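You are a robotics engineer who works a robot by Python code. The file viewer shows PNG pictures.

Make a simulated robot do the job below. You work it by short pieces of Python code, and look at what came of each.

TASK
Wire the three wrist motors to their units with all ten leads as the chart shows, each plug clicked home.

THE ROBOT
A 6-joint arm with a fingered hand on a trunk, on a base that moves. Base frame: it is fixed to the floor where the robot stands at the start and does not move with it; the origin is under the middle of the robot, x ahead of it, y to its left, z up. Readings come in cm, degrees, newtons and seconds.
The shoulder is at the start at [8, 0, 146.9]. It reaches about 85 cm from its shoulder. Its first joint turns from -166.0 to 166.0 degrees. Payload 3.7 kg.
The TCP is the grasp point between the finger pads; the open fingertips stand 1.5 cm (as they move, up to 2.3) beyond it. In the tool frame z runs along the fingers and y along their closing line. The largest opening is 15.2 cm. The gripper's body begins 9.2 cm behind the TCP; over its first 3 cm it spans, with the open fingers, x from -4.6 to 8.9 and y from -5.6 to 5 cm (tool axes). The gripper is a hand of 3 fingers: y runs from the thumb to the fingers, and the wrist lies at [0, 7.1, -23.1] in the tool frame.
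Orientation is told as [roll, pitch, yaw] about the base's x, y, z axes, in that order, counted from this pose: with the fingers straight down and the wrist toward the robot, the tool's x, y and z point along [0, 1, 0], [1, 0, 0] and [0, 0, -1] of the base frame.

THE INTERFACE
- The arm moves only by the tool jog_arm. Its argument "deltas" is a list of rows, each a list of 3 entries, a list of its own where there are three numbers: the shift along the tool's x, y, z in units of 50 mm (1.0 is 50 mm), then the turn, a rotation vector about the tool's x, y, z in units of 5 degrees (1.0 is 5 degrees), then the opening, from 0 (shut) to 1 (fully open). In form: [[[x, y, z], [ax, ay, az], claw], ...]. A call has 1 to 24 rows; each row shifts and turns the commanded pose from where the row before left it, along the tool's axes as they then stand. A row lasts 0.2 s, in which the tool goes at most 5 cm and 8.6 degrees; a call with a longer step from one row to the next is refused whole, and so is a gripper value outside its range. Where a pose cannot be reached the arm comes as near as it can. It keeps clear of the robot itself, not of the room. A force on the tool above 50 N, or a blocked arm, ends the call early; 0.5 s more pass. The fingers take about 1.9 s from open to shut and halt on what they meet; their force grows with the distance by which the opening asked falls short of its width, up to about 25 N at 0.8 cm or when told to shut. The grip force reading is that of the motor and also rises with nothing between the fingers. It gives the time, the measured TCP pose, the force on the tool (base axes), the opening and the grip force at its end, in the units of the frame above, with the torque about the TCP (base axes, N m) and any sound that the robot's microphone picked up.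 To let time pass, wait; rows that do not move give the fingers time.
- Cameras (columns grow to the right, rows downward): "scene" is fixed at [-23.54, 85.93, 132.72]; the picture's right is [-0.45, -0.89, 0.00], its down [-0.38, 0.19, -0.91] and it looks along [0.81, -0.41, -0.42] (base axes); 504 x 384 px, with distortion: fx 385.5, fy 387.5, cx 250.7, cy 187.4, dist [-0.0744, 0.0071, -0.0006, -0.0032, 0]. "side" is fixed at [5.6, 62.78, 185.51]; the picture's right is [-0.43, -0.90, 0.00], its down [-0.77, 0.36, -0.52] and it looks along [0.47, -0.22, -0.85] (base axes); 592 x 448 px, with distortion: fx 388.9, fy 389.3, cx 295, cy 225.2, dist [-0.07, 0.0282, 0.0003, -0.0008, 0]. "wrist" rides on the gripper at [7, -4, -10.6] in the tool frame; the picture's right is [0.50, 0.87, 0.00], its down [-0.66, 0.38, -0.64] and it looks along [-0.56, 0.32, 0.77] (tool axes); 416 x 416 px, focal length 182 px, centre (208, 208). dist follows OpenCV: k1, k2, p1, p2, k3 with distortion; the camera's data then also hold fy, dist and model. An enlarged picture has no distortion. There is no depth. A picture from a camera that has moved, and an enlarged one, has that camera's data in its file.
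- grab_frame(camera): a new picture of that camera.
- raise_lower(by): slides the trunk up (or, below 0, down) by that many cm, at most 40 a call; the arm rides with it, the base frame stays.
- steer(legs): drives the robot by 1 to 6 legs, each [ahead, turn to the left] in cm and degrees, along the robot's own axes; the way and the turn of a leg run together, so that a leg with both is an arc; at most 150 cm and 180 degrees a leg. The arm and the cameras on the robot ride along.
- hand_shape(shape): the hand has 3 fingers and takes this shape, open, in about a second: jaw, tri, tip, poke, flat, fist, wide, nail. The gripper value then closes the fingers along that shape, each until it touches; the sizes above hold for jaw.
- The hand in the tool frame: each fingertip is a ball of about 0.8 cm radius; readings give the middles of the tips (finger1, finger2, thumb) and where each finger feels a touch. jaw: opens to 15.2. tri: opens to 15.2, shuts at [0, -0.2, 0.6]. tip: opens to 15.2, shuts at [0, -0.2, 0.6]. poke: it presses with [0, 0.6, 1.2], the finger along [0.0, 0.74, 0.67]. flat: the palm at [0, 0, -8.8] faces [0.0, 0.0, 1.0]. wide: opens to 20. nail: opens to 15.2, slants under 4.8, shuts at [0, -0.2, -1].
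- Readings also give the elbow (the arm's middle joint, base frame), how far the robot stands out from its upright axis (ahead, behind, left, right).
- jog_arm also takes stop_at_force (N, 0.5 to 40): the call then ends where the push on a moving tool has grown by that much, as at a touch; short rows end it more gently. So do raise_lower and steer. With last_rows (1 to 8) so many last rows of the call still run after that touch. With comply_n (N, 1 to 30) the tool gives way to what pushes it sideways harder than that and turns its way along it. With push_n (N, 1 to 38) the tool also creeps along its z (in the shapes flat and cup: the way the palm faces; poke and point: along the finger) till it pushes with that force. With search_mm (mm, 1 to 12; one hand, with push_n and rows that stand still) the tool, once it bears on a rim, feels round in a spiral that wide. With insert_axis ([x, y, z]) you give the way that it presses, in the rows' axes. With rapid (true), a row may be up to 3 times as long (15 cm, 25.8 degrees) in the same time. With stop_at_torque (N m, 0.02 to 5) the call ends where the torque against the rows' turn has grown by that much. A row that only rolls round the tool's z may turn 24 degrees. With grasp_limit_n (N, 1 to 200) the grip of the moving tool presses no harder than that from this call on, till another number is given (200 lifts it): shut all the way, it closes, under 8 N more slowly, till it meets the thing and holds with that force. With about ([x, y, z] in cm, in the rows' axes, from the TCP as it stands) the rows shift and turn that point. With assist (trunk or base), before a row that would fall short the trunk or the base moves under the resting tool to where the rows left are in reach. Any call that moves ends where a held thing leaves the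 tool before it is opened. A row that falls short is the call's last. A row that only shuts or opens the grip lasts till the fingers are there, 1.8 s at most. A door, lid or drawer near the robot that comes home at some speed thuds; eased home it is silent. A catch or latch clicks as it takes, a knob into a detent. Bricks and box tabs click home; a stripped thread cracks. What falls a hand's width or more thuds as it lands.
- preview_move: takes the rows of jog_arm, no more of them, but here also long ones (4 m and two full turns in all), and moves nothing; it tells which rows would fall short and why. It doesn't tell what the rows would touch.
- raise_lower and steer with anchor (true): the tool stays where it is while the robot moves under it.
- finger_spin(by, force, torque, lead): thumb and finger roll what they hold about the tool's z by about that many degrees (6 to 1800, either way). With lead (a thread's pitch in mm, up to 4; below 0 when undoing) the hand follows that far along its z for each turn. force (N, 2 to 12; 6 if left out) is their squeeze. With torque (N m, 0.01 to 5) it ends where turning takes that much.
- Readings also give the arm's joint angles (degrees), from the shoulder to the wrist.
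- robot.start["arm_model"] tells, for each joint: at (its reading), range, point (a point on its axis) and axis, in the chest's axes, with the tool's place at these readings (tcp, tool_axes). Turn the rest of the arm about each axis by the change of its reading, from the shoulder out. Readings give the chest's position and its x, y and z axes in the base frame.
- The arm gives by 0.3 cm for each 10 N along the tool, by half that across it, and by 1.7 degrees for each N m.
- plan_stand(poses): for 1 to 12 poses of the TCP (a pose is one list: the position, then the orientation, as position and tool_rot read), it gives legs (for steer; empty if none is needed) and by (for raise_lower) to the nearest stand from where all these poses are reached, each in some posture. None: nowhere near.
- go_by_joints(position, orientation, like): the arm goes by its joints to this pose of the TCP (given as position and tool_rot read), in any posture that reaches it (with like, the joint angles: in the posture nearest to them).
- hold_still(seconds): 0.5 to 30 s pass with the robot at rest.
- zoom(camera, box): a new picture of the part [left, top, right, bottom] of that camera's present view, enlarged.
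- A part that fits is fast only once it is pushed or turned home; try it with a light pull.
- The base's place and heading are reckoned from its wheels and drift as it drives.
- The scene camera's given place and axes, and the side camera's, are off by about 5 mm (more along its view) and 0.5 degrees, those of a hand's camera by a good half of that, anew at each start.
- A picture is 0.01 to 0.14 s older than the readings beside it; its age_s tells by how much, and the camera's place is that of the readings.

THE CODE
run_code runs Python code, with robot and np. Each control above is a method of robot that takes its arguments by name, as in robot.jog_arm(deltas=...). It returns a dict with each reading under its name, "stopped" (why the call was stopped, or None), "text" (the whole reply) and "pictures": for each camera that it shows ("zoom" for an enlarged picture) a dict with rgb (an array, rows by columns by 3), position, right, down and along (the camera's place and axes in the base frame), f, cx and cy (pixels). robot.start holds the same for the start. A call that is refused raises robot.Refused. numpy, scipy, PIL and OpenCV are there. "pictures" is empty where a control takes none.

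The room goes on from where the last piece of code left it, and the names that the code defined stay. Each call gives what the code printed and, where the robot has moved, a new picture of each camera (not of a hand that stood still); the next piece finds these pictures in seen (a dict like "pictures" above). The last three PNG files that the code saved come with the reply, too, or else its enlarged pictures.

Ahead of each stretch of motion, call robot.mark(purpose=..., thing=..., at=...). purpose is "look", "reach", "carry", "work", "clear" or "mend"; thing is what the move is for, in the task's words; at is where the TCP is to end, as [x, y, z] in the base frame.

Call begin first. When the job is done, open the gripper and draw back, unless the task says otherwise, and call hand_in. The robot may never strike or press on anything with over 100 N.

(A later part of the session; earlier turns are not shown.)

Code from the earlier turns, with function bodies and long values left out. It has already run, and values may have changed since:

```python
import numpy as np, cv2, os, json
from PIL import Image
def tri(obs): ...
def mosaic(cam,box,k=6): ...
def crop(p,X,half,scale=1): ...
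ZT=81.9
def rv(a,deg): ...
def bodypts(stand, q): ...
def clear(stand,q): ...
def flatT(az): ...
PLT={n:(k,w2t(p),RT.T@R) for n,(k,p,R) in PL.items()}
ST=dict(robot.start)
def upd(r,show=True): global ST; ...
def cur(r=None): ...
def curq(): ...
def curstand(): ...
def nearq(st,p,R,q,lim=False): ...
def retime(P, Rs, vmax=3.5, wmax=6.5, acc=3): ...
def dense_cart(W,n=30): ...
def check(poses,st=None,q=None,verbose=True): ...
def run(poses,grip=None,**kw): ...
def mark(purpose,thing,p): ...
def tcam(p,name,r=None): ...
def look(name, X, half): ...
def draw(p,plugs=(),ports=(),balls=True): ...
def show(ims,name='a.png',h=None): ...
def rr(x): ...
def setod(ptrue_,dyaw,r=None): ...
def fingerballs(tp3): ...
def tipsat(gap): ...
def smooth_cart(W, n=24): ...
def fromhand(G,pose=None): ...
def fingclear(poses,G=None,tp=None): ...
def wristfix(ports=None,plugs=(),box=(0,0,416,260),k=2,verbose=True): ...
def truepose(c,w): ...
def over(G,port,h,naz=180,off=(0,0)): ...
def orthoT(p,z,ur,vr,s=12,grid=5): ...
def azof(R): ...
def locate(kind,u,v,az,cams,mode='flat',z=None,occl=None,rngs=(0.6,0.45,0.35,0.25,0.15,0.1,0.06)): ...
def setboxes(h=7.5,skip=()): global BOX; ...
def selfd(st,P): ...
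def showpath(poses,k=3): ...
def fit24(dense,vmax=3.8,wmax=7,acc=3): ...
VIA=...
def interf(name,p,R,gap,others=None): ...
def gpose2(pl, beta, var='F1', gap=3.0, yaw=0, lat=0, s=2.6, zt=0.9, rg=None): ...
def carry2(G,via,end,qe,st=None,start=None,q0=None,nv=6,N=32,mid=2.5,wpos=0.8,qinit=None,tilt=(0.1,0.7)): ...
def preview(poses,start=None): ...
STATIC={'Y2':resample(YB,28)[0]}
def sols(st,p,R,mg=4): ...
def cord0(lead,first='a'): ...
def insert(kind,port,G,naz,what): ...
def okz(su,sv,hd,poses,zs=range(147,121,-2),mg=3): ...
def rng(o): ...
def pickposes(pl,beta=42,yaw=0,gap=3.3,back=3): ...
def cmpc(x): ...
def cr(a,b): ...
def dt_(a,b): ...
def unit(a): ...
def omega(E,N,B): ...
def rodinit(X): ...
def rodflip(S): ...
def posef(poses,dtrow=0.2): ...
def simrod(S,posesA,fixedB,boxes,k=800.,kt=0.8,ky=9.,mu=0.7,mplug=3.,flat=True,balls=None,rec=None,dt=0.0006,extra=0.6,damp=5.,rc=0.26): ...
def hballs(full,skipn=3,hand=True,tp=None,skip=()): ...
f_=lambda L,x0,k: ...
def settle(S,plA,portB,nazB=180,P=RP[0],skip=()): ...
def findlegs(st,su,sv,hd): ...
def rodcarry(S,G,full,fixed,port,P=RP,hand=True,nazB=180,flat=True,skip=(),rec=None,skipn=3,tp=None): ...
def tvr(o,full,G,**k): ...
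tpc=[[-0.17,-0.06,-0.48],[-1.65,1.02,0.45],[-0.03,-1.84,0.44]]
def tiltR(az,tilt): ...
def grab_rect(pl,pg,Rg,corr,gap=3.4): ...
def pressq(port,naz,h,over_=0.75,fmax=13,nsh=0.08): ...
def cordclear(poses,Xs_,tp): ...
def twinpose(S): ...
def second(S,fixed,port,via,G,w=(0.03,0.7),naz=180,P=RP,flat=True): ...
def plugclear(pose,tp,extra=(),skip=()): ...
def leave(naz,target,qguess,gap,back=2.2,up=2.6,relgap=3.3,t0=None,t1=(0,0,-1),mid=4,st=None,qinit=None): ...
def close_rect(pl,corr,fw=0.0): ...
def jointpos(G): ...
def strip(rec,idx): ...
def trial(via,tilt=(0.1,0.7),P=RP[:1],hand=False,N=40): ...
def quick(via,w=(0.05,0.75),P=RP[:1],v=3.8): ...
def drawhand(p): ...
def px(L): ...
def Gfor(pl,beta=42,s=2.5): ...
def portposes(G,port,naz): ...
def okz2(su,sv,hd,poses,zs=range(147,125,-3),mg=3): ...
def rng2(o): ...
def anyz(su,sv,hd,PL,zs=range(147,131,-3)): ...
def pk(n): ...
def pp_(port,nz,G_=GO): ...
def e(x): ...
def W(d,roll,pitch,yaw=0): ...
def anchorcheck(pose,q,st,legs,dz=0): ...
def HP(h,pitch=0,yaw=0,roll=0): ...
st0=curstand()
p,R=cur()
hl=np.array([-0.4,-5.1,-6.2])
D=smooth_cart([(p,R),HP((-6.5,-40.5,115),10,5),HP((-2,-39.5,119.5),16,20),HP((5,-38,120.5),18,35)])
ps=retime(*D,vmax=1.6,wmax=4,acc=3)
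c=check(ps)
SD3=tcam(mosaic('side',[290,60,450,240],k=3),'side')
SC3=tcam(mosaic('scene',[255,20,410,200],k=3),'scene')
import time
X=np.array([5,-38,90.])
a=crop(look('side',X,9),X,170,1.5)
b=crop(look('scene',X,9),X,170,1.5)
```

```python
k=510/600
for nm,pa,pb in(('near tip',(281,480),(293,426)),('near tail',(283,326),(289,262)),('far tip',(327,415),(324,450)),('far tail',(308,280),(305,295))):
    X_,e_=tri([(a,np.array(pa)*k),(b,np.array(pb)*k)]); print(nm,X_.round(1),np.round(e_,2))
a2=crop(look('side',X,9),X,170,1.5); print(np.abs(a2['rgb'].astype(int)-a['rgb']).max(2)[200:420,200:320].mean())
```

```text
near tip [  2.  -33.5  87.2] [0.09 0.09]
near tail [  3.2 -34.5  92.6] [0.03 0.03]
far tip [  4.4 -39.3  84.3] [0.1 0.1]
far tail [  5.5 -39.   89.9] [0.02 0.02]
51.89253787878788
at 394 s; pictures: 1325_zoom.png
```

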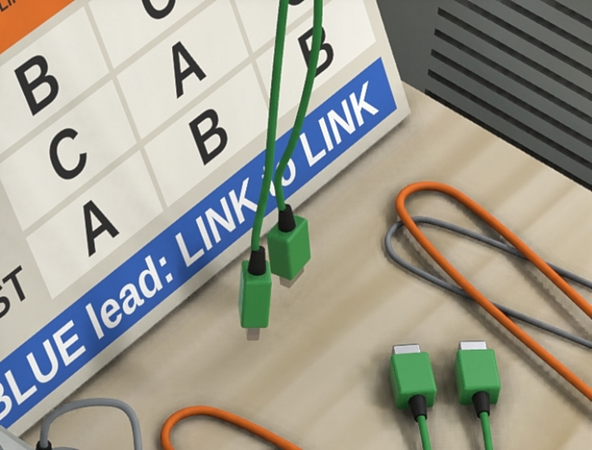

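```python
wp=[HP((7.3,-39.3,120.2),16,8),HP((8.3,-40,118.3),14,-9),HP((5.5,-39,115.6),10,-10),HP((0.5,-37,114),6,-10),HP((-6.5,-34.5,109.8),2,-10),HP((-12.5,-32.5,104),-2,-10),HP((-17,-31,98),-5,-10)]
D=smooth_cart([cur()]+wp)
ps=retime(*D,vmax=1.9,wmax=5,acc=3); c=check(ps); showpath(ps,2); print(c['Q'][::2].round().astype(int).tolist())
```

```text
rows 31 margins [116.  67.  29. 105.   1.  80.] hand 11.9 arm 14.0 maxdq 6 end [ -48.    1.  113.  -56. -114.  -46.]
   [[8, -31, 118], [10, -32, 118], [12, -33, 118], [13, -35, 118], [15, -36, 117], [15, -37, 114], [12, -36, 112], [8, -35, 111], [5, -33, 110], [2, -32, 108], [-1, -31, 106], [-3, -30, 103], [-6, -30, 101], [-8, -29, 98], [-10, -28, 95], [-11, -28, 94]]
[[-16, 29, 118, -11, -87, -92], [-19, 31, 115, -21, -87, -86], [-23, 34, 109, -32, -88, -78], [-25, 37, 102, -42, -90, -70], [-27, 41, 92, -50, -93, -61], [-28, 41, 86, -54, -96, -55], [-30, 37, 91, -55, -99, -57], [-31, 34, 98, -56, -104, -61], [-33, 29, 104, -57, -107, -63], [-36, 25, 109, -59, -110, -63], [-38, 20, 112, -59, -112, -62], [-40, 16, 114, -59, -113, -60], [-42, 11, 115, -59, -114, -57], [-44, 7, 115, -58, -114, -53], [-46, 3, 114, -56, -114, -48], [-48, 1, 113, -56, -114, -46]]
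at 394 s; pictures: none, as the robot has not moved
```

```python
D=smooth_cart([cur(),HP((7.0,-39.2,120.3),17,12),HP((8.3,-40,119.3),15,-6),HP((8.3,-40,117.3),14,-10)])
ps=retime(*D,vmax=1.0,wmax=4,acc=3); c=check(ps)
mark('mend','set the green TWIST lead down on the clear patch',ps[-1][0])
if preview(ps): r=run(ps)
X=np.array([6,-38,87.]); a=crop(look('side',X,9),X,170,1.5); b=crop(look('scene',X,9),X,170,1.5); show([a['rgb'],b['rgb']],h=600)
```

```text
rows 15 margins [136.  82.  28. 110.  21.  80.] hand 17.3 arm 19.6 maxdq 5 end [-28.  42.  85. -54. -94. -53.]
   preview: every row is in reach
t=397.6 tcp [ 15.34 -37.11 114.8 ] F [ 0.1  0.4 -0.5] gap 0.69 ff 0.0 q [-28  42  84 -54 -94 -53] zc 138.21 | joints allow a turn about the tool's z of: [240.0, -110.0]
   left [ 0.01  0.04 -0.03] 0.22
at 398 s; pictures: scene, wrist, side, a.png
```

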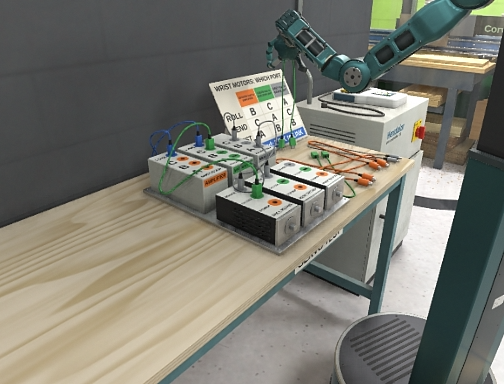

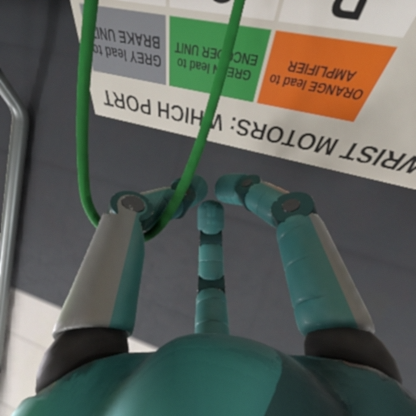

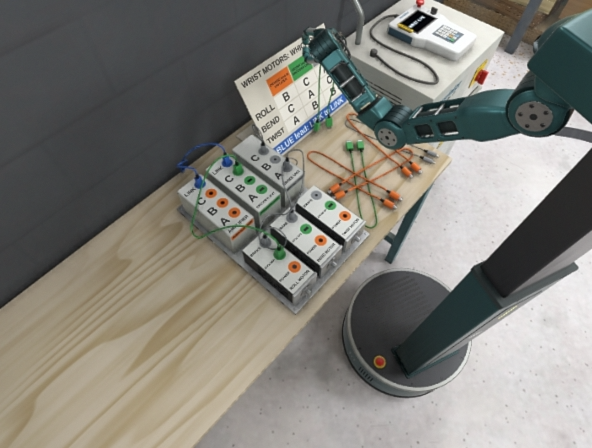

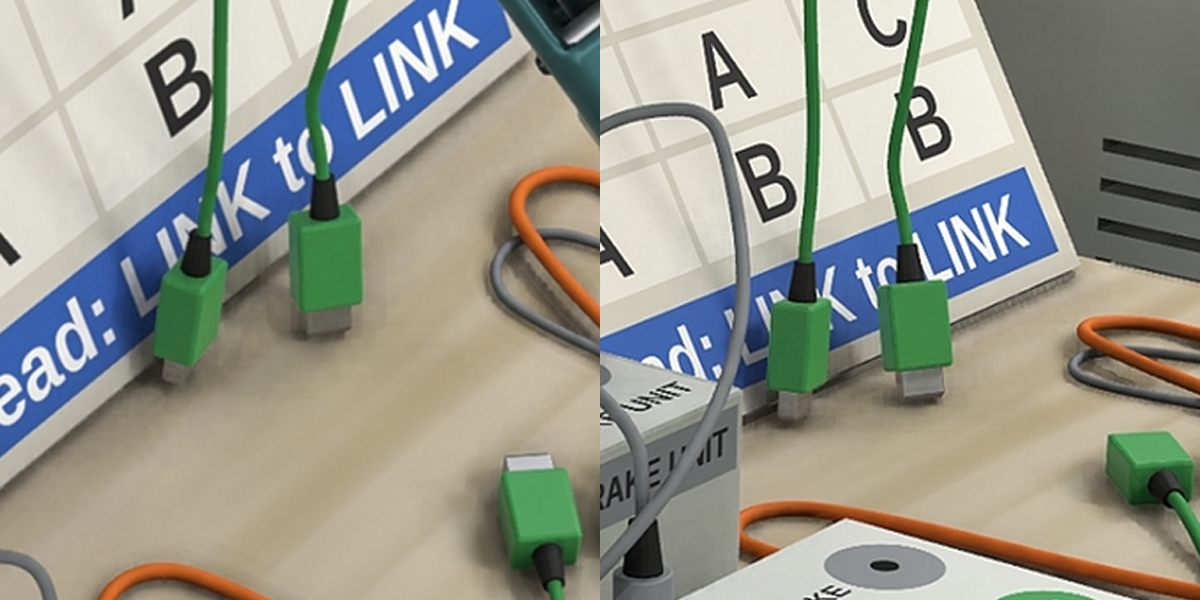

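```python
wp=[HP((5.0,-39,116.0),12,-10),HP((0,-37,114.2),9,-8),HP((-7,-34.5,109.8),7,-3),HP((-13,-32.5,104),4,3),HP((-17.5,-31,98),1,8)]
D=smooth_cart([cur()]+wp)
ps=retime(*D,vmax=1.9,wmax=5,acc=3); c=check(ps); print(c['Q'][::2].round().astype(int).tolist())
mark('mend','lay the green TWIST lead flat on the table',ps[-1][0])
if c['m']>3 and preview(ps): r=run(ps)
SD3=tcam(mosaic('side',[290,100,430,220],k=3),'side'); SC3=tcam(mosaic('scene',[255,90,400,200],k=3),'scene'); show([SD3['rgb'],SC3['rgb']],h=600)
```

```text
rows 22 margins [116.  56.  22. 108.  10. 109.] hand 12.1 arm 14.2 maxdq 4 end [-48. -10. 123. -52. -96. -50.]
[[-28, 41, 86, -54, -95, -54], [-29, 37, 92, -55, -98, -56], [-31, 33, 100, -56, -101, -60], [-33, 28, 107, -56, -104, -62], [-35, 22, 113, -56, -105, -63], [-37, 16, 118, -56, -104, -63], [-39, 11, 122, -55, -104, -62], [-41, 5, 124, -54, -103, -60], [-43, -1, 125, -54, -101, -58], [-46, -6, 125, -53, -99, -54], [-48, -9, 123, -52, -97, -51]]
   preview: every row is in reach
t=402.8 tcp [-12.42 -26.35  93.89] F [ 0.2 -0.1  0.8] gap 0.69 ff 0.1 q [-48 -10 123 -52 -96 -50] zc 138.21 | joints allow a turn about the tool's z of: [60.0, -80.0]
   left [-0.01  0.22  0.2 ] 0.22
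at 403 s; pictures: scene, wrist, side, a.png
```

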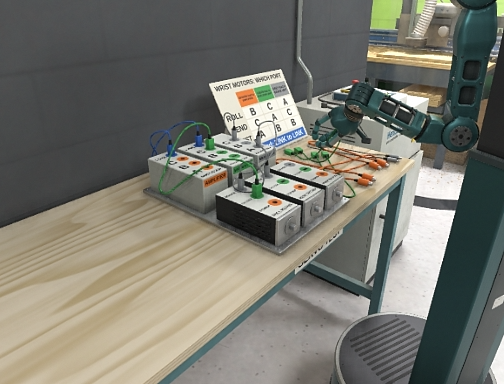

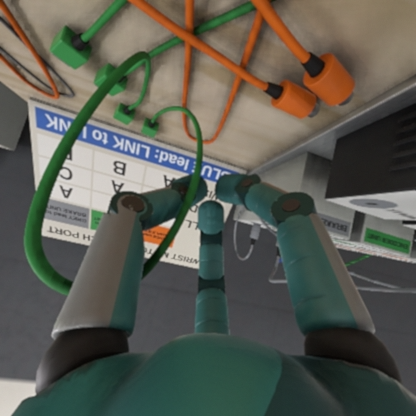

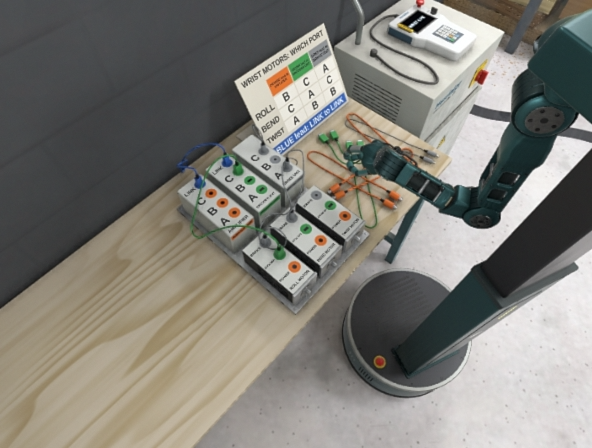

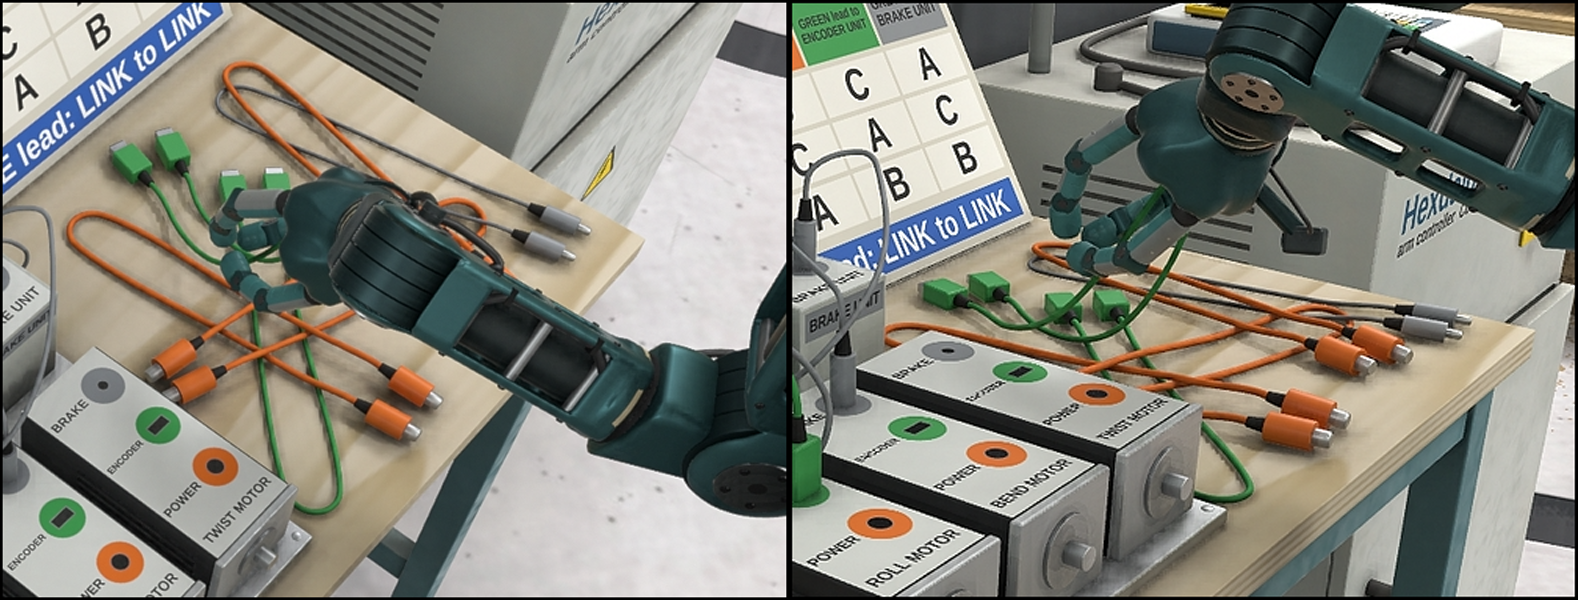

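```python
p,R=cur()
def W(d,roll,pitch,yaw=0): return (p+np.array(d,float),rv([0,0,1],yaw)@rv([0,1,0],-pitch)@R@rv([0,0,1],roll))
D=smooth_cart([W((0,0,0),0,0),W((-2,0,1.2),0,-3),W((-7.5,0,8),0,-4)])
ps=retime(*D,vmax=1.5,wmax=4,acc=3); c=check(ps); print(c['Q'][::2].round().astype(int).tolist(),fingclear(ps,tp=tipsat(8)))
Pq,rq=bodypts(curstand(),c['Q'][-1]); print('self',(selfd(curstand(),Pq)-rq).round(1))
```

```text
rows 10 margins [108.  53.   0. 104.  -1. 105.] hand 12.2 arm 16.0 maxdq 3 end [ -56.  -12.  147.  -60. -116.  -67.]
[[-48, -10, 124, -52, -97, -51], [-49, -11, 129, -52, -102, -55], [-51, -13, 135, -54, -107, -58], [-54, -13, 141, -56, -112, -62], [-56, -13, 146, -59, -116, -66]] 7.75
self [27.7 26.3 27.1 27.5 24.3 21.6 19.1  5.3  8.  10.7 13.4 16.1 19.1  7.5
  6.9  6.3  5.8]
at 403 s; pictures: none, as the robot has not moved
```

```python
D=smooth_cart([W((0,0,0),0,0),W((-1.5,-0.3,0.3),0,-4),W((-4.5,-1,1.5),0,-9)])
ps=retime(*D,vmax=1.0,wmax=3,acc=3); c=check(ps); print(c['Q'][-1].round(),fingclear(ps,tp=tipsat(8)))
mark('mend','draw the thumb out of the green TWIST lead',ps[-1][0]+[0,0,6])
if c['m']>2 and preview(ps):
    r=run(ps,grip=np.r_[2.5,4.3,6.1,[8]*(len(ps)-3)]/15.2)
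    r=upd(robot.raise_lower(by=5.5))
SD3=tcam(mosaic('side',[290,100,430,220],k=3),'side'); SC3=tcam(mosaic('scene',[255,80,400,200],k=3),'scene'); show([SD3['rgb'],SC3['rgb']],h=600)
```

```text
rows 7 margins [117.  55.  14. 113.   8. 109.] hand 12.1 arm 15.9 maxdq 3 end [ -47.  -11.  133.  -51. -107.  -63.]
[ -47.  -11.  133.  -51. -107.  -63.] 7.78
   preview: every row is in reach
t=404.7 tcp [-16.95 -27.22  95.49] F [-0.   0.8  0.2] gap 7.9 ff 0.0 q [ -48  -11  132  -51 -107  -62] zc 138.21 | joints allow a turn about the tool's z of: [10.0, -60.0]
   left [ 0.03 -0.14 -0.1 ] 0.34
t=405.9 tcp [-17.02 -27.13 100.9 ] F [-0.2  0.3  0. ] gap 7.9 ff 0.0 q [ -48  -11  132  -51 -107  -62] zc 143.62 |
at 406 s; pictures: scene, wrist, side, a.png
```

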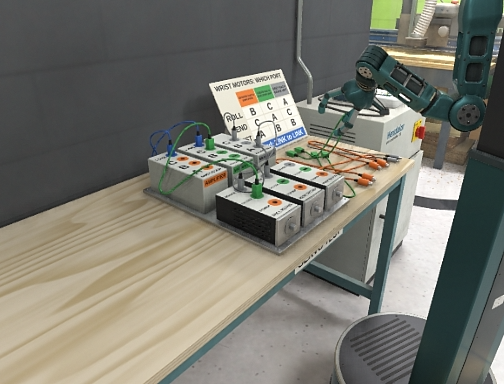

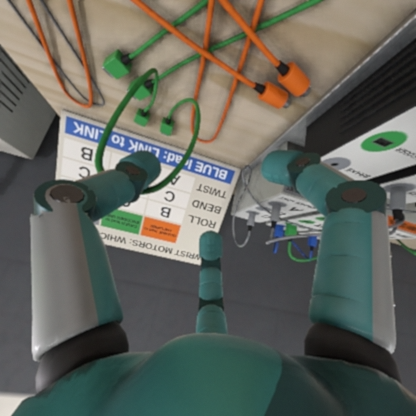

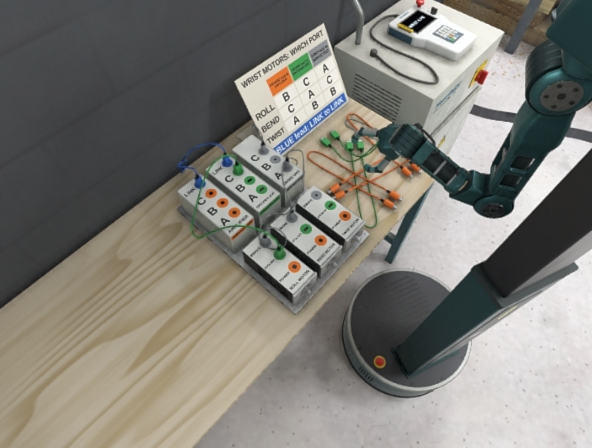

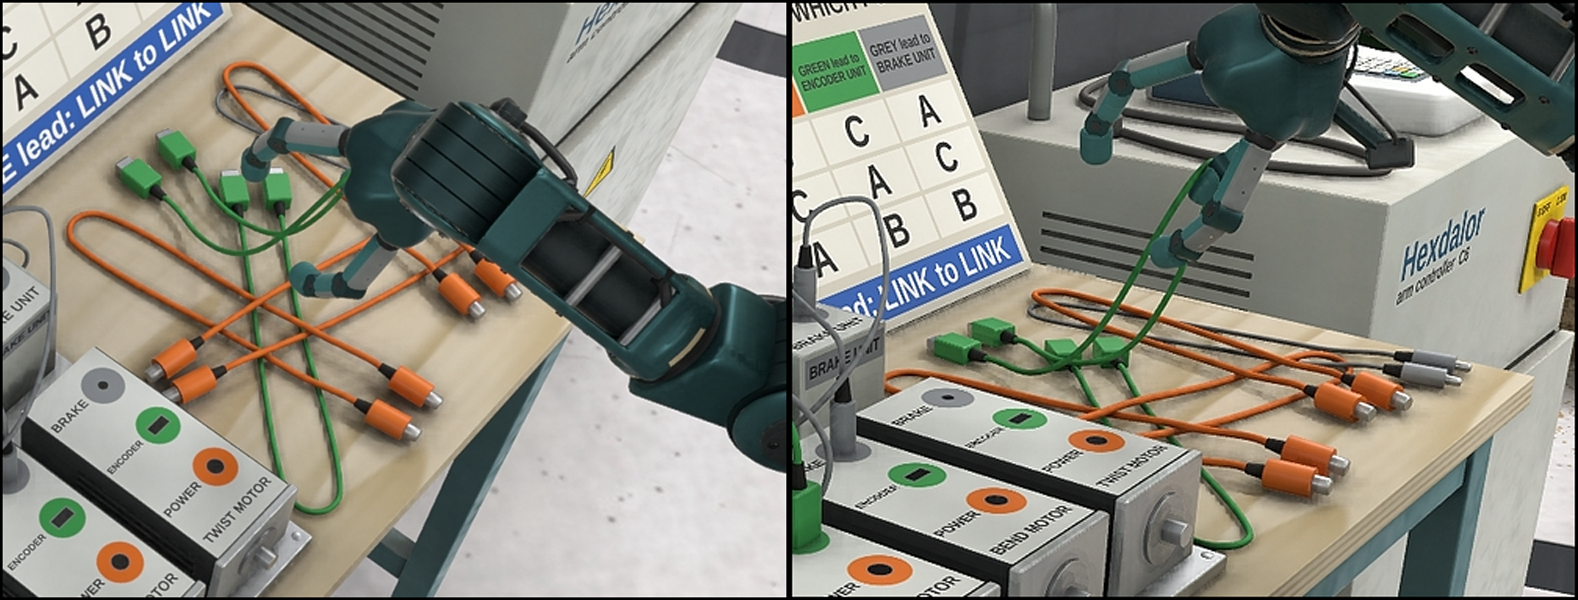

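```python
p,R=cur(); B=fingerballs(ST['fingertips']); print((B[[24,28,31],:3]@R.T+p).round(1))
hook=p+R@B[28,:3]
for roll,gap,pt in((-45,5,0),(-55,5,0),(-55,4,-3),(-65,4,-3)):
    R2=rv([0,1,0],-pt)@R@rv([0,0,1],roll); B2=fingerballs(tipsat(gap)); p2=hook+[-0.5,0,-1]-R2@B2[28,:3]
    q=nearq(curstand(),p2,R2,curq()); d=R2@(B2[24,:3]-B2[31,:3]); print(roll,gap,p2.round(1),q.round(),(d/np.linalg.norm(d)).round(2))
```

```text
[[-17.7 -32.  100. ]
 [-19.1 -32.4 101.7]
 [-20.9 -33.1 103.8]]
-45 5 [-20.3 -28.9  97.8] [-50. -29. 130. -62. -70. -79.] [ 0.39  0.31 -0.87]
-55 5 [-20.8 -29.4  97.4] [-47. -32. 129. -63. -60. -84.] [ 0.35  0.26 -0.9 ]
-55 4 [-20.7 -29.7  97.7] [-44. -31. 131. -58. -60. -92.] [ 0.26  0.3  -0.92]
-65 4 [-21.1 -30.2  97.4] [ -39.  -33.  131.  -56.  -48. -100.] [ 0.22  0.24 -0.95]
at 406 s; pictures: none, as the robot has not moved
```

```python
for roll,gap,pt,h in((-30,5,-18,(-23,-32,95)),(-20,5,-18,(-23,-32,95)),(-30,5,-22,(-22,-32,96)),(-35,5,-25,(-23,-32,96)),(-15,5,-18,(-24,-32,92))):
    R2=rv([0,1,0],-pt)@R@rv([0,0,1],roll); B2=fingerballs(tipsat(gap)); p2=np.array(h)-R2@B2[28,:3]
    q=nearq(curstand(),p2,R2,curq()); d=R2@(B2[24,:3]-B2[31,:3]); Pq,rq=bodypts(curstand(),q); print(roll,gap,pt,p2.round(1),q.round(),(d/np.linalg.norm(d)).round(2),'self',(selfd(curstand(),Pq)-rq).min().round(1),np.round(clear(curstand(),q),1))
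```

```text
-30 5 -18 [-23.6 -28.   92.7] [-49. -21. 126. -50. -92. -84.] [ 0.19  0.35 -0.91] self 1.6 [14.7 20. ]
-20 5 -18 [-22.9 -27.9  93. ] [-48. -18. 125. -49. -99. -78.] [ 0.26  0.37 -0.89] self 2.8 [14.8 20.3]
-30 5 -22 [-22.8 -28.   93.8] [-46. -17. 126. -48. -96. -92.] [ 0.13  0.35 -0.93] self 3.0 [15.6 21.2]
-35 5 -25 [-24.2 -28.2  93.8] [-46. -18. 128. -47. -95. -97.] [ 0.05  0.34 -0.94] self 2.4 [15.8 21.8]
-15 5 -18 [-23.6 -27.8  90.1] [-48. -18. 119. -47. -98. -70.] [ 0.29  0.37 -0.88] self 2.7 [12.8 17.7]
at 406 s; pictures: none, as the robot has not moved
```

```python
R2=rv([0,1,0],22)@R@rv([0,0,1],-22); B2=fingerballs(tipsat(5)); p2=np.array([-22.3,-32.3,96.0])-R2@B2[28,:3]
ps=retime(*dense_cart([cur(),(p2,R2)]),vmax=2.5,wmax=6,acc=2); c=check(ps)
mark('mend','let the green TWIST lead slide off the thumb',p2)
if preview(ps): r=run(ps,grip=5/15.2)
SD3=tcam(mosaic('side',[290,100,430,220],k=3),'side'); SC3=tcam(mosaic('scene',[255,80,400,200],k=3),'scene'); show([SD3['rgb'],SC3['rgb']],h=600)
```

```text
rows 7 margins [117.  51.  15. 113.   9.  85.] hand 15.9 arm 21.2 maxdq 4 end [ -45.  -15.  125.  -48. -101.  -87.]
   preview: every row is in reach
t=407.9 tcp [-22.48 -28.21  93.98] F [0.3 0.2 0.5] gap 5.0 ff 0.1 q [ -45  -14  126  -48 -102  -88] zc 143.61 | joints allow a turn about the tool's z of: [20.0, -40.0]
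   left [-0.04  0.03 -0.04] 0.44
at 408 s; pictures: scene, wrist, side, a.png
```

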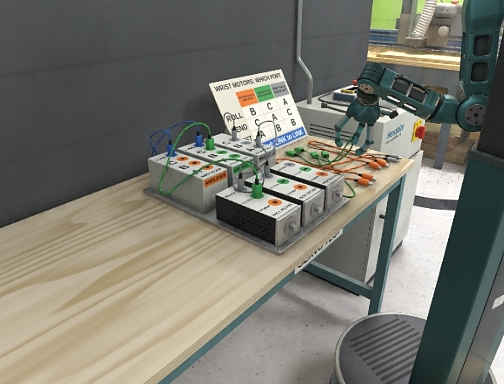

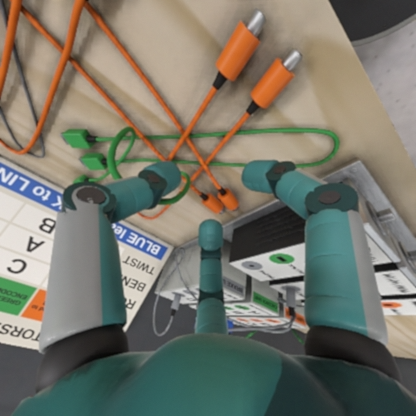

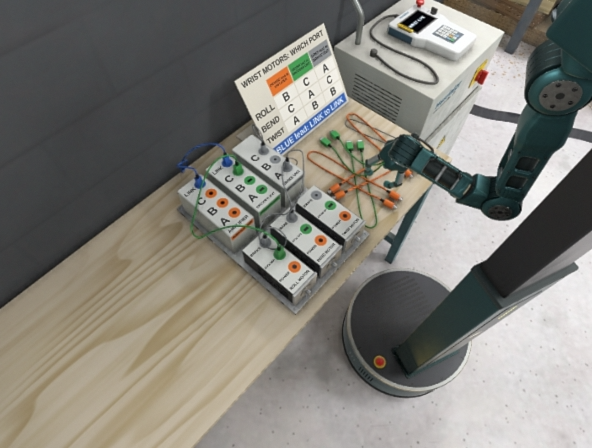

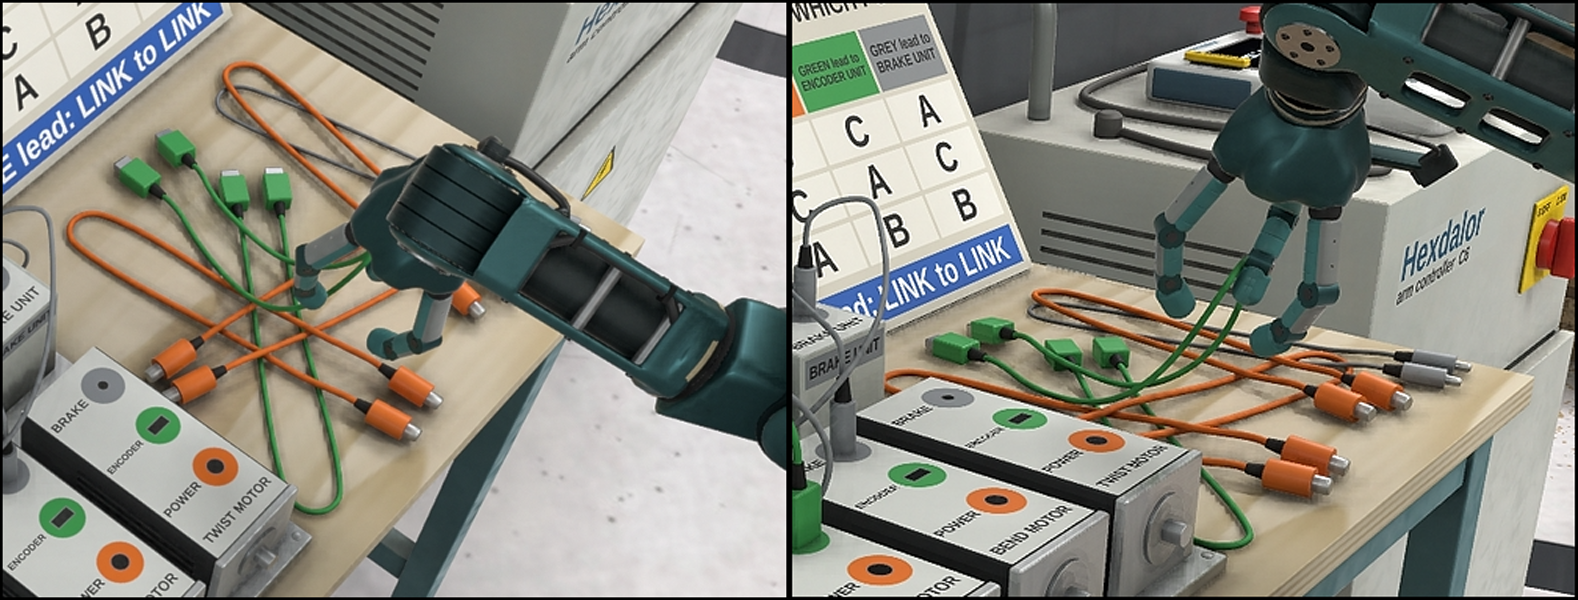

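```python
p,R=cur()
tg=(p+[-1.8,-1.0,6.5],rv([0,1,0],-1)@R)
ps=retime(*smooth_cart([cur(),(p+[-1.5,-0.5,2],R),tg]),vmax=3,wmax=6,acc=2); c=check(ps)
Pq,rq=bodypts(curstand(),c['Q'][-1]); print('self',(selfd(curstand(),Pq)-rq).min().round(1))
mark('mend','let the green TWIST lead slide off the thumb',tg[0])
if c['m']>1 and preview(ps): r=run(ps)
SD3=tcam(mosaic('side',[290,100,430,220],k=3),'side'); SC3=tcam(mosaic('scene',[255,80,400,200],k=3),'scene'); show([SD3['rgb'],SC3['rgb']],h=600)
```

```text
rows 4 margins [119.  50.   7. 113.   5.  73.] hand 16.7 arm 22.1 maxdq 5 end [ -44.  -14.  140.  -51. -110.  -99.]
self 4.0
   preview: every row is in reach
t=409.1 tcp [-24.38 -29.1  100.5 ] F [ 0.2 -0.7 -0.1] gap 5.0 ff 0.0 q [ -45  -14  140  -51 -110  -99] zc 143.61 | joints allow a turn about the tool's z of: [0.0, -40.0]
   left [ 0.09 -0.11 -0.02] 0.23
at 409 s; pictures: scene, wrist, side, a.png
```

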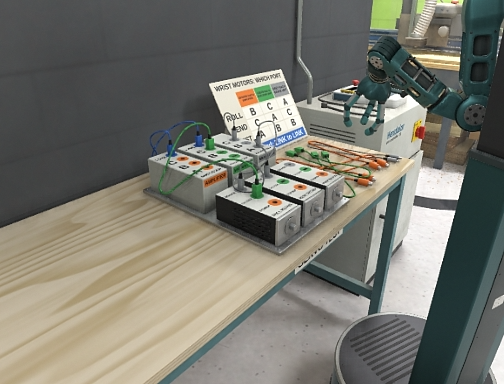

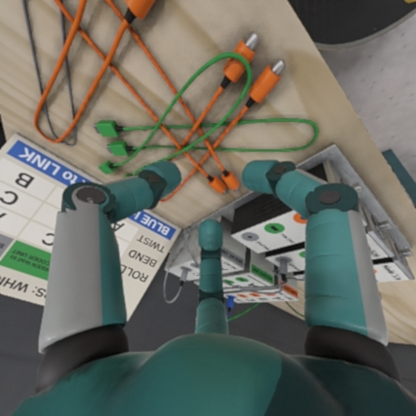

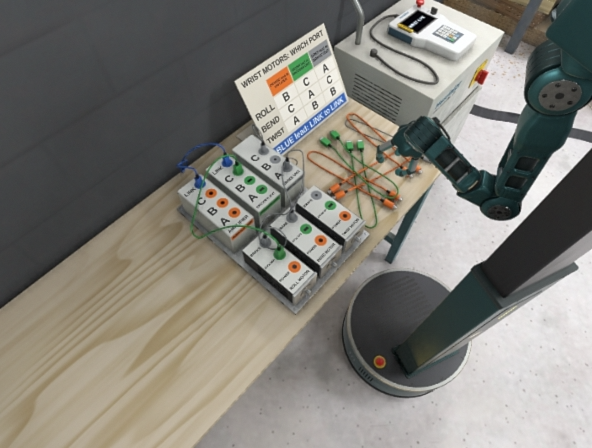

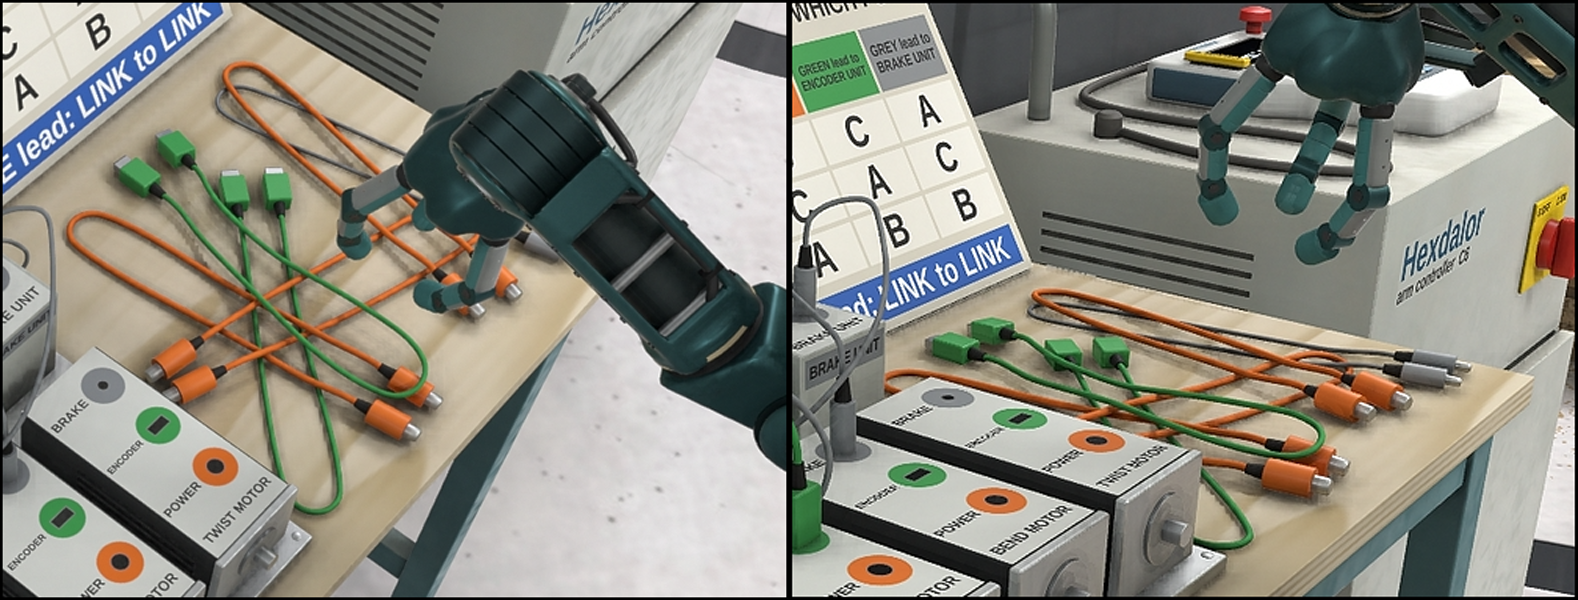

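```python
c,wc=wristfix(ports=['twistB','twistE','twistP','bendE','bendP','rollP'],plugs=[PLT[k] for k in('O1a','G3a','G3b','O2a','O2b')],box=(40,20,416,300),k=3)
pt_,Rt_=truepose(c,wc); print((pt_-cur()[0]).round(2))
Image.fromarray(draw(wc,[PLT[k] for k in('O1a','O1b','G3a','G3b','O2a','O2b')],['twistB','twistE','twistP','bendE','bendP','rollP'],False)).save('b.png')
SD3=tcam(mosaic('side',[300,105,420,200],k=6),'side'); SC3=tcam(mosaic('scene',[270,130,380,190],k=6),'scene')
Image.fromarray(orthoT(SD3,ZT+0.7,(-34,14),(-52,-18),s=18)).save('a.png')
```

```text
cam fix [-0.56 -0.11 -0.26  0.33 -0.51 -0.  ] res 0.020 n 675
[-0.49 -0.07 -0.15]
at 409 s; pictures: b.png, a.png
```

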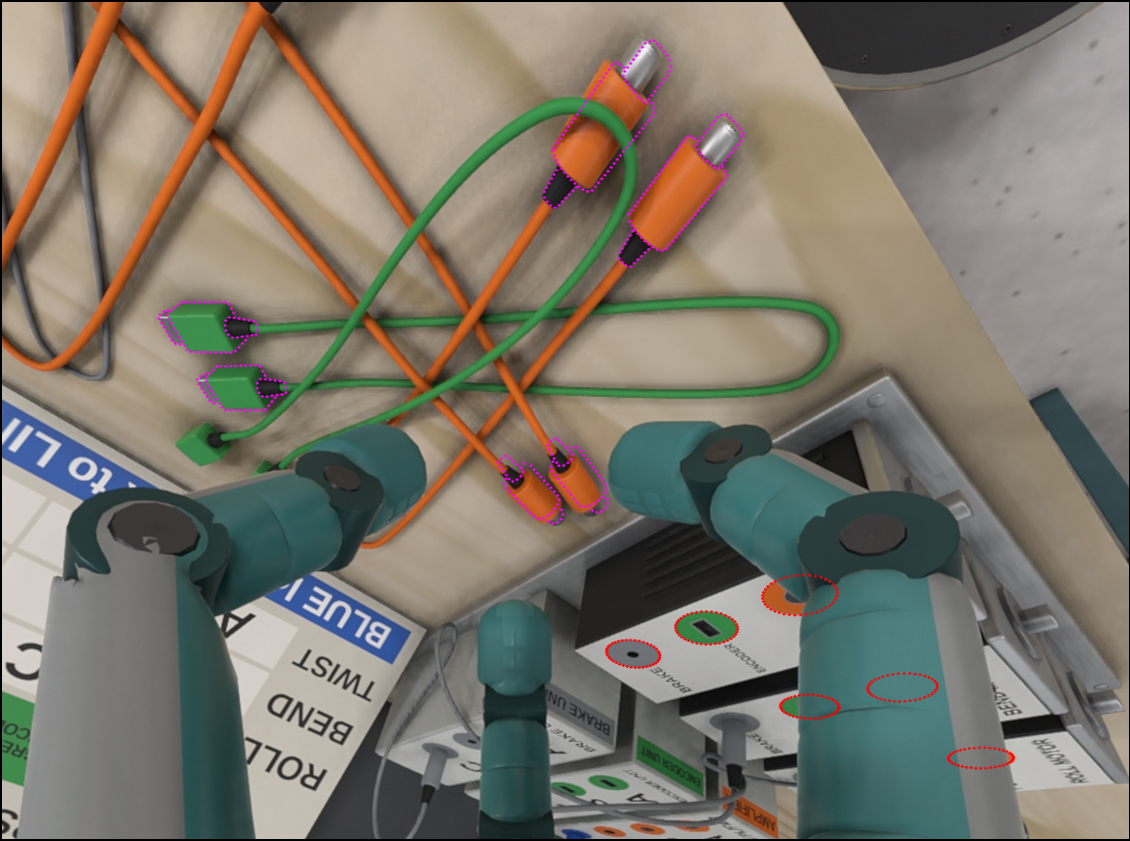

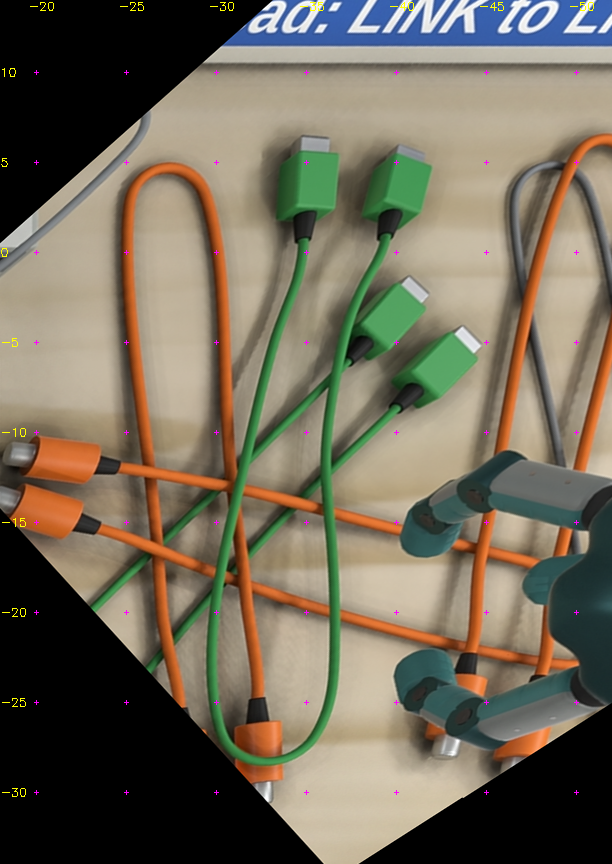

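```python
setod(pt_+np.array([0,0,cur()[0][2]-pt_[2]]),c[5])
ims=[]
for nm,u,v,az in (('G2a',5.3,-35.3,-5),('G2b',4.8,-40.4,-17)):
    pl2,ov=locate('green',u,v,az,[SD3,SC3],mode='free'); PLT[nm]=pl2; ims+=ov
show(ims,h=380)
def px2(L): return [(14-y/18,-18-x/18) for x,y in L]
VIA['G2']=px2([(290,300),(262,390),(240,490),(220,600),(213,680),(225,740),(265,762),(312,745),(335,680),(330,570),(326,470),(337,370),(362,290)])
```

```text
green [  5.21 -35.16  82.65] az -5.1 pitch -0.2 roll 0.1 res 0.009
green [  4.67 -40.31  82.67] az -20.7 pitch -9.2 roll -0.0 res 0.011
at 409 s; pictures: a.png
```

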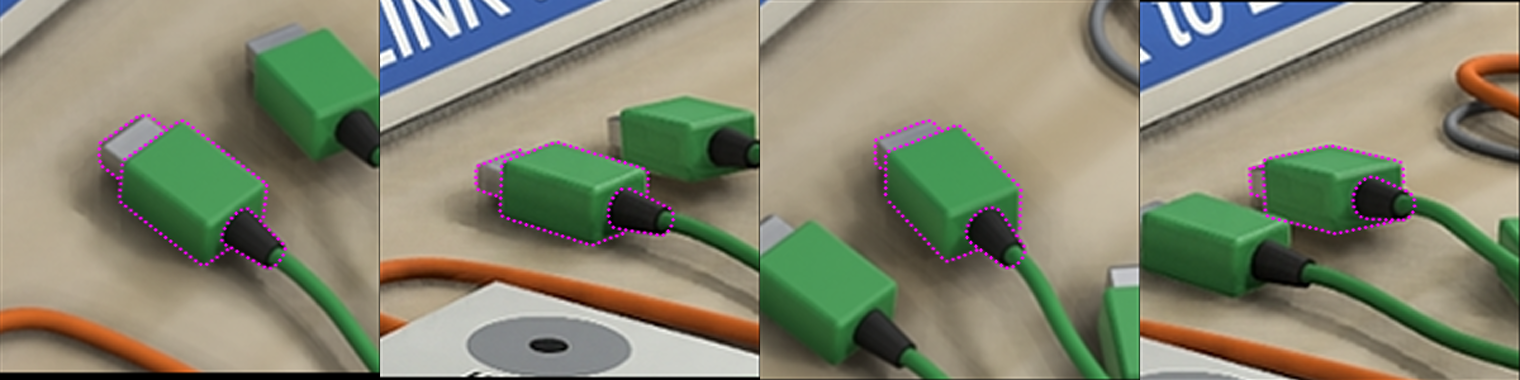

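```python
pl=PLT['G2a']; pl=('green',np.array([pl[1][0],pl[1][1],82.68]),flatT(azof(pl[2]))); PLT['G2a']=pl
for b in (38,42,45):
    for yw in (0,-8,8):
        pg,Rg=gpose2(pl,b,gap=3.25,s=2.5,yaw=yw); print(b,yw,interf('G2a',pg,Rg,3.25),[q.round().tolist() for q in sols(curstand(),pg,Rg)])
Xc=cord0('G2','a'); S0=rodinit(Xc)
Gp=Gfor(pl,42); pg,Rg=gpose2(pl,42,gap=3.3,s=2.5)
st=curstand(); qp=sols(st,pg,Rg)[0]; e1=over(Gp,'twistE',2.6,180); qe=sols(st,*e1,mg=0)[0]; print(qp.round(),qe.round(),sols(st,*over(Gp,'twistE',0,180),mg=0), sols(st,*over(Gp,'twistE',5,180),mg=-10))
```

```text
38 0 {'G3a': [-0.03, 1.7], 'G2a': [0.15, 0.87], 'G2b': [-0.33, -1.16]} [[-6.0, 18.0, 56.0, 46.0, -62.0, 13.0]]
38 -8 {'G3a': [0.05, 1.15], 'G2a': [0.08, 0.77], 'G2b': [-0.05, -0.64]} [[-9.0, 15.0, 59.0, 44.0, -55.0, 23.0]]
38 8 {'G3a': [0.14, 2.35], 'G2a': [0.08, 0.77], 'G2b': [-0.57, -1.35]} [[-3.0, 21.0, 50.0, 46.0, -68.0, 3.0]]
42 0 {'G3a': [0.23, 2.02], 'G2a': [0.15, 0.87], 'G2b': [-0.32, -1.19]} [[-6.0, 20.0, 55.0, 43.0, -65.0, 18.0]]
42 -8 {'G3a': [0.3, 1.5], 'G2a': [0.08, 0.77], 'G2b': [-0.05, -0.67]} [[-9.0, 17.0, 59.0, 41.0, -59.0, 27.0]]
42 8 {'G3a': [0.4, 2.72], 'G2a': [0.08, 0.77], 'G2b': [-0.56, -1.35]} [[-4.0, 23.0, 50.0, 44.0, -71.0, 8.0]]
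45 0 {'G3a': [0.43, 2.27], 'G2a': [0.15, 0.87], 'G2b': [-0.32, -1.19]} [[-7.0, 21.0, 54.0, 41.0, -68.0, 21.0]]
45 -8 {'G3a': [0.49, 1.77], 'G2a': [0.08, 0.77], 'G2b': [-0.04, -0.68]} [[-9.0, 19.0, 58.0, 40.0, -62.0, 30.0]]
45 8 {'G2a': [0.08, 0.77], 'G2b': [-0.56, -1.31]} [[-4.0, 25.0, 49.0, 42.0, -73.0, 11.0]]
[ -6.  20.  55.  43. -65.  18.] [ -85.   -6.  105.  -70. -100.  -57.] [array([-85.17248339,  -5.76523895,  98.71648166, -69.46401204,
       -98.47769116, -51.66768624])] [array([ -85.17248339,   -5.65538898,  109.47153388,  -71.33155502,
       -102.13279706,  -62.06959821])]
at 409 s; pictures: none, as the robot has not moved
```

```python
plb=('green',np.array([PLT['G2b'][1][0],PLT['G2b'][1][1],82.68]),flatT(azof(PLT['G2b'][2])))
for b in (42,46):
    for yw in (-8,0,8,15):
        for s in (2.2,2.6):
            pg,Rg=gpose2(plb,b,gap=3.25,s=s,yaw=yw); print(b,yw,s,interf('G2b',pg,Rg,3.25))
def pv(poses,gap,ur=(-12,11),vr=(-48,-28),s=30,cords=()):
    im=orthoT(SD3,ZT+0.8,ur,vr,s=s); f=lambda P:(int((vr[1]-P[1])*s),int((ur[1]-P[0])*s))
    for (p_,R_),col in zip(poses,[(255,255,0),(0,255,255),(255,0,255)]):
        B=fingerballs(tipsat(gap)); P=B[:,:3]@R_.T+p_
        for X,r_ in zip(P,B[:,3]):
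            if X[2]-r_<ZT+2.1: cv2.circle(im,f(X),int(r_*s),col,1,cv2.LINE_AA); cv2.putText(im,'%.1f'%(X[2]-ZT),f(X),0,0.3,col)
    return im
show([pv([gpose2(PLT['G2a'],44,gap=3.25,s=2.5,yaw=-6)],3.25),pv([gpose2(plb,44,gap=3.25,s=2.5,yaw=6)],3.25)])
```

```text
42 -8 2.2 {'G3a': [0.24, 2.57], 'G2a': [-0.79, -0.01], 'G2b': [0.08, 0.81]}
42 -8 2.6 {'G3a': [0.11, 2.38], 'G2a': [-0.82, -0.08], 'G2b': [0.08, 0.8]}
42 0 2.2 {'G2a': [-0.74, 0.07], 'G2b': [0.15, 0.94]}
42 0 2.6 {'G3a': [0.51, 3.16], 'G2a': [-0.66, 0.01], 'G2b': [0.15, 0.88]}
42 8 2.2 {'G2a': [-0.47, 0.22], 'G2b': [0.08, 0.81]}
42 8 2.6 {'G2a': [-0.46, 0.15], 'G2b': [0.08, 0.8]}
42 15 2.2 {'G2a': [-0.26, 0.4], 'G2b': [-0.02, 0.69]}
42 15 2.6 {'G2a': [-0.21, 0.33], 'G2b': [0.03, 0.7]}
46 -8 2.2 {'G3a': [0.53, 2.86], 'G2a': [-0.68, 0.13], 'G2b': [0.08, 0.8]}
46 -8 2.6 {'G3a': [0.35, 2.67], 'G2a': [-0.71, 0.06], 'G2b': [0.08, 0.79]}
46 0 2.2 {'G2a': [-0.64, 0.2], 'G2b': [0.15, 0.93]}
46 0 2.6 {'G2a': [-0.65, 0.14], 'G2b': [0.15, 0.87]}
46 8 2.2 {'G2a': [-0.44, 0.33], 'G2b': [0.08, 0.8]}
46 8 2.6 {'G2a': [-0.47, 0.26], 'G2b': [0.08, 0.79]}
46 15 2.2 {'G2a': [-0.27, 0.5], 'G2b': [-0.03, 0.69]}
46 15 2.6 {'G2a': [-0.22, 0.43], 'G2b': [0.04, 0.7]}
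at 409 s; pictures: a.png
```

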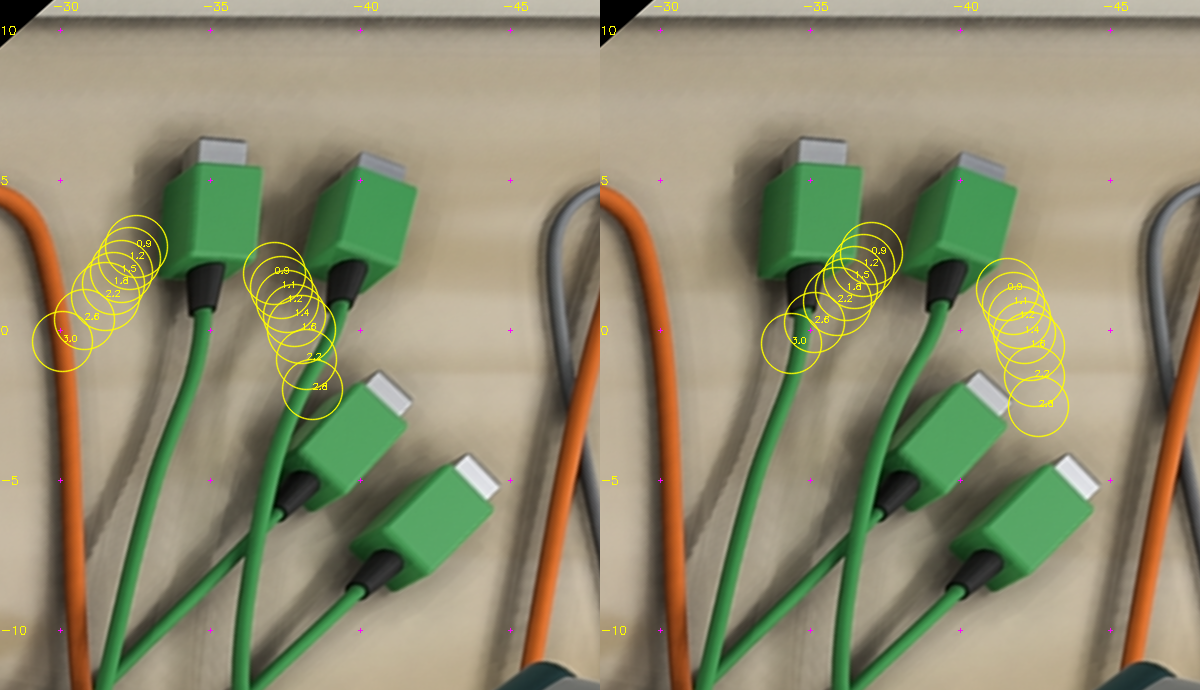

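```python
t0=time.time()
pg,Rg=gpose2(PLT['G2a'],43,gap=3.3,s=2.5,yaw=-6); Gp=Gfor(PLT['G2a'],43); pg0,Rg0=gpose2(PLT['G2a'],43,gap=3.3,s=2.5)
e1=over(Gp,'twistE',2.6,180); setboxes()
Dn=carry2(Gp,[(4.6,-35,86),(0,-30,95),(-11,-20,100),(-17,-12,97)],e1,qe,start=(pg0,Rg0),q0=qp,nv=6,N=30)
full=fit24(Dn); c=check(full,q=qp); print([fromhand(Gp,x)[0].round().tolist() for x in full[::2]]); print(time.time()-t0)
print(cordclear(full,list(STATIC.values()),tpc))
fl=full+[over(Gp,'twistE',h,180) for h in(1.5,0.7,0,0)]
RPH=[dict(k=1600,kt=0.4,mplug=3.5,dt=0.00025),dict(k=1200,kt=0.6,mplug=3.5,dt=0.00025,mu=0.6)]
o=rodcarry(S0,Gp,fl,None,'twistE',P=RPH,tp=tpc); print(time.time()-t0)
for x in o: print(x['X'][::4].round().astype(int).tolist())
Image.fromarray(tvr(o,fl,Gp,vr=(-62,25))).save('a.png')
```

```text
rows 24 margins [ 78.  57.  25.  93.  10. 116.] hand 5.5 arm 15.6 maxdq 6 end [ -86.   -6.  104.  -71. -100.  -56.]
[[5.0, -35.0, 83.0], [5.0, -35.0, 85.0], [4.0, -35.0, 86.0], [4.0, -34.0, 88.0], [3.0, -33.0, 91.0], [1.0, -30.0, 94.0], [-2.0, -28.0, 97.0], [-6.0, -25.0, 99.0], [-10.0, -22.0, 100.0], [-13.0, -17.0, 100.0], [-17.0, -13.0, 97.0], [-18.0, -11.0, 93.0]]
16.29089593887329
[10.2, 10.2, 10.2, 10.5, 10.8, 10.7, 10.8, 10.9, 11.1, 11.3, 10.1, 9.3, 8.9, 9.2, 9.7, 9.9, 9.7, 9.5, 9.6, 9.3, 8.8, 8.1, 7.7, 7.5]
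   gaps [{}, {}] [([4.4, -42.8, 82.8], -29, 2, 1.0), ([5.6, -40.4, 82.8], -20, 2, 1.0)]
48.96534013748169
[[-18, -11, 90], [-18, -11, 96], [-18, -17, 98], [-19, -22, 95], [-21, -24, 90], [-24, -25, 85], [-27, -28, 82], [-24, -33, 82], [-18, -34, 82], [-12, -36, 82], [-6, -38, 82], [-1, -40, 83], [4, -43, 83]]
[[-18, -11, 90], [-18, -11, 96], [-18, -17, 98], [-19, -22, 94], [-20, -24, 89], [-24, -25, 84], [-27, -29, 82], [-23, -33, 82], [-18, -34, 82], [-12, -35, 82], [-6, -37, 82], [0, -38, 83], [6, -40, 83]]
at 409 s; pictures: a.png
```

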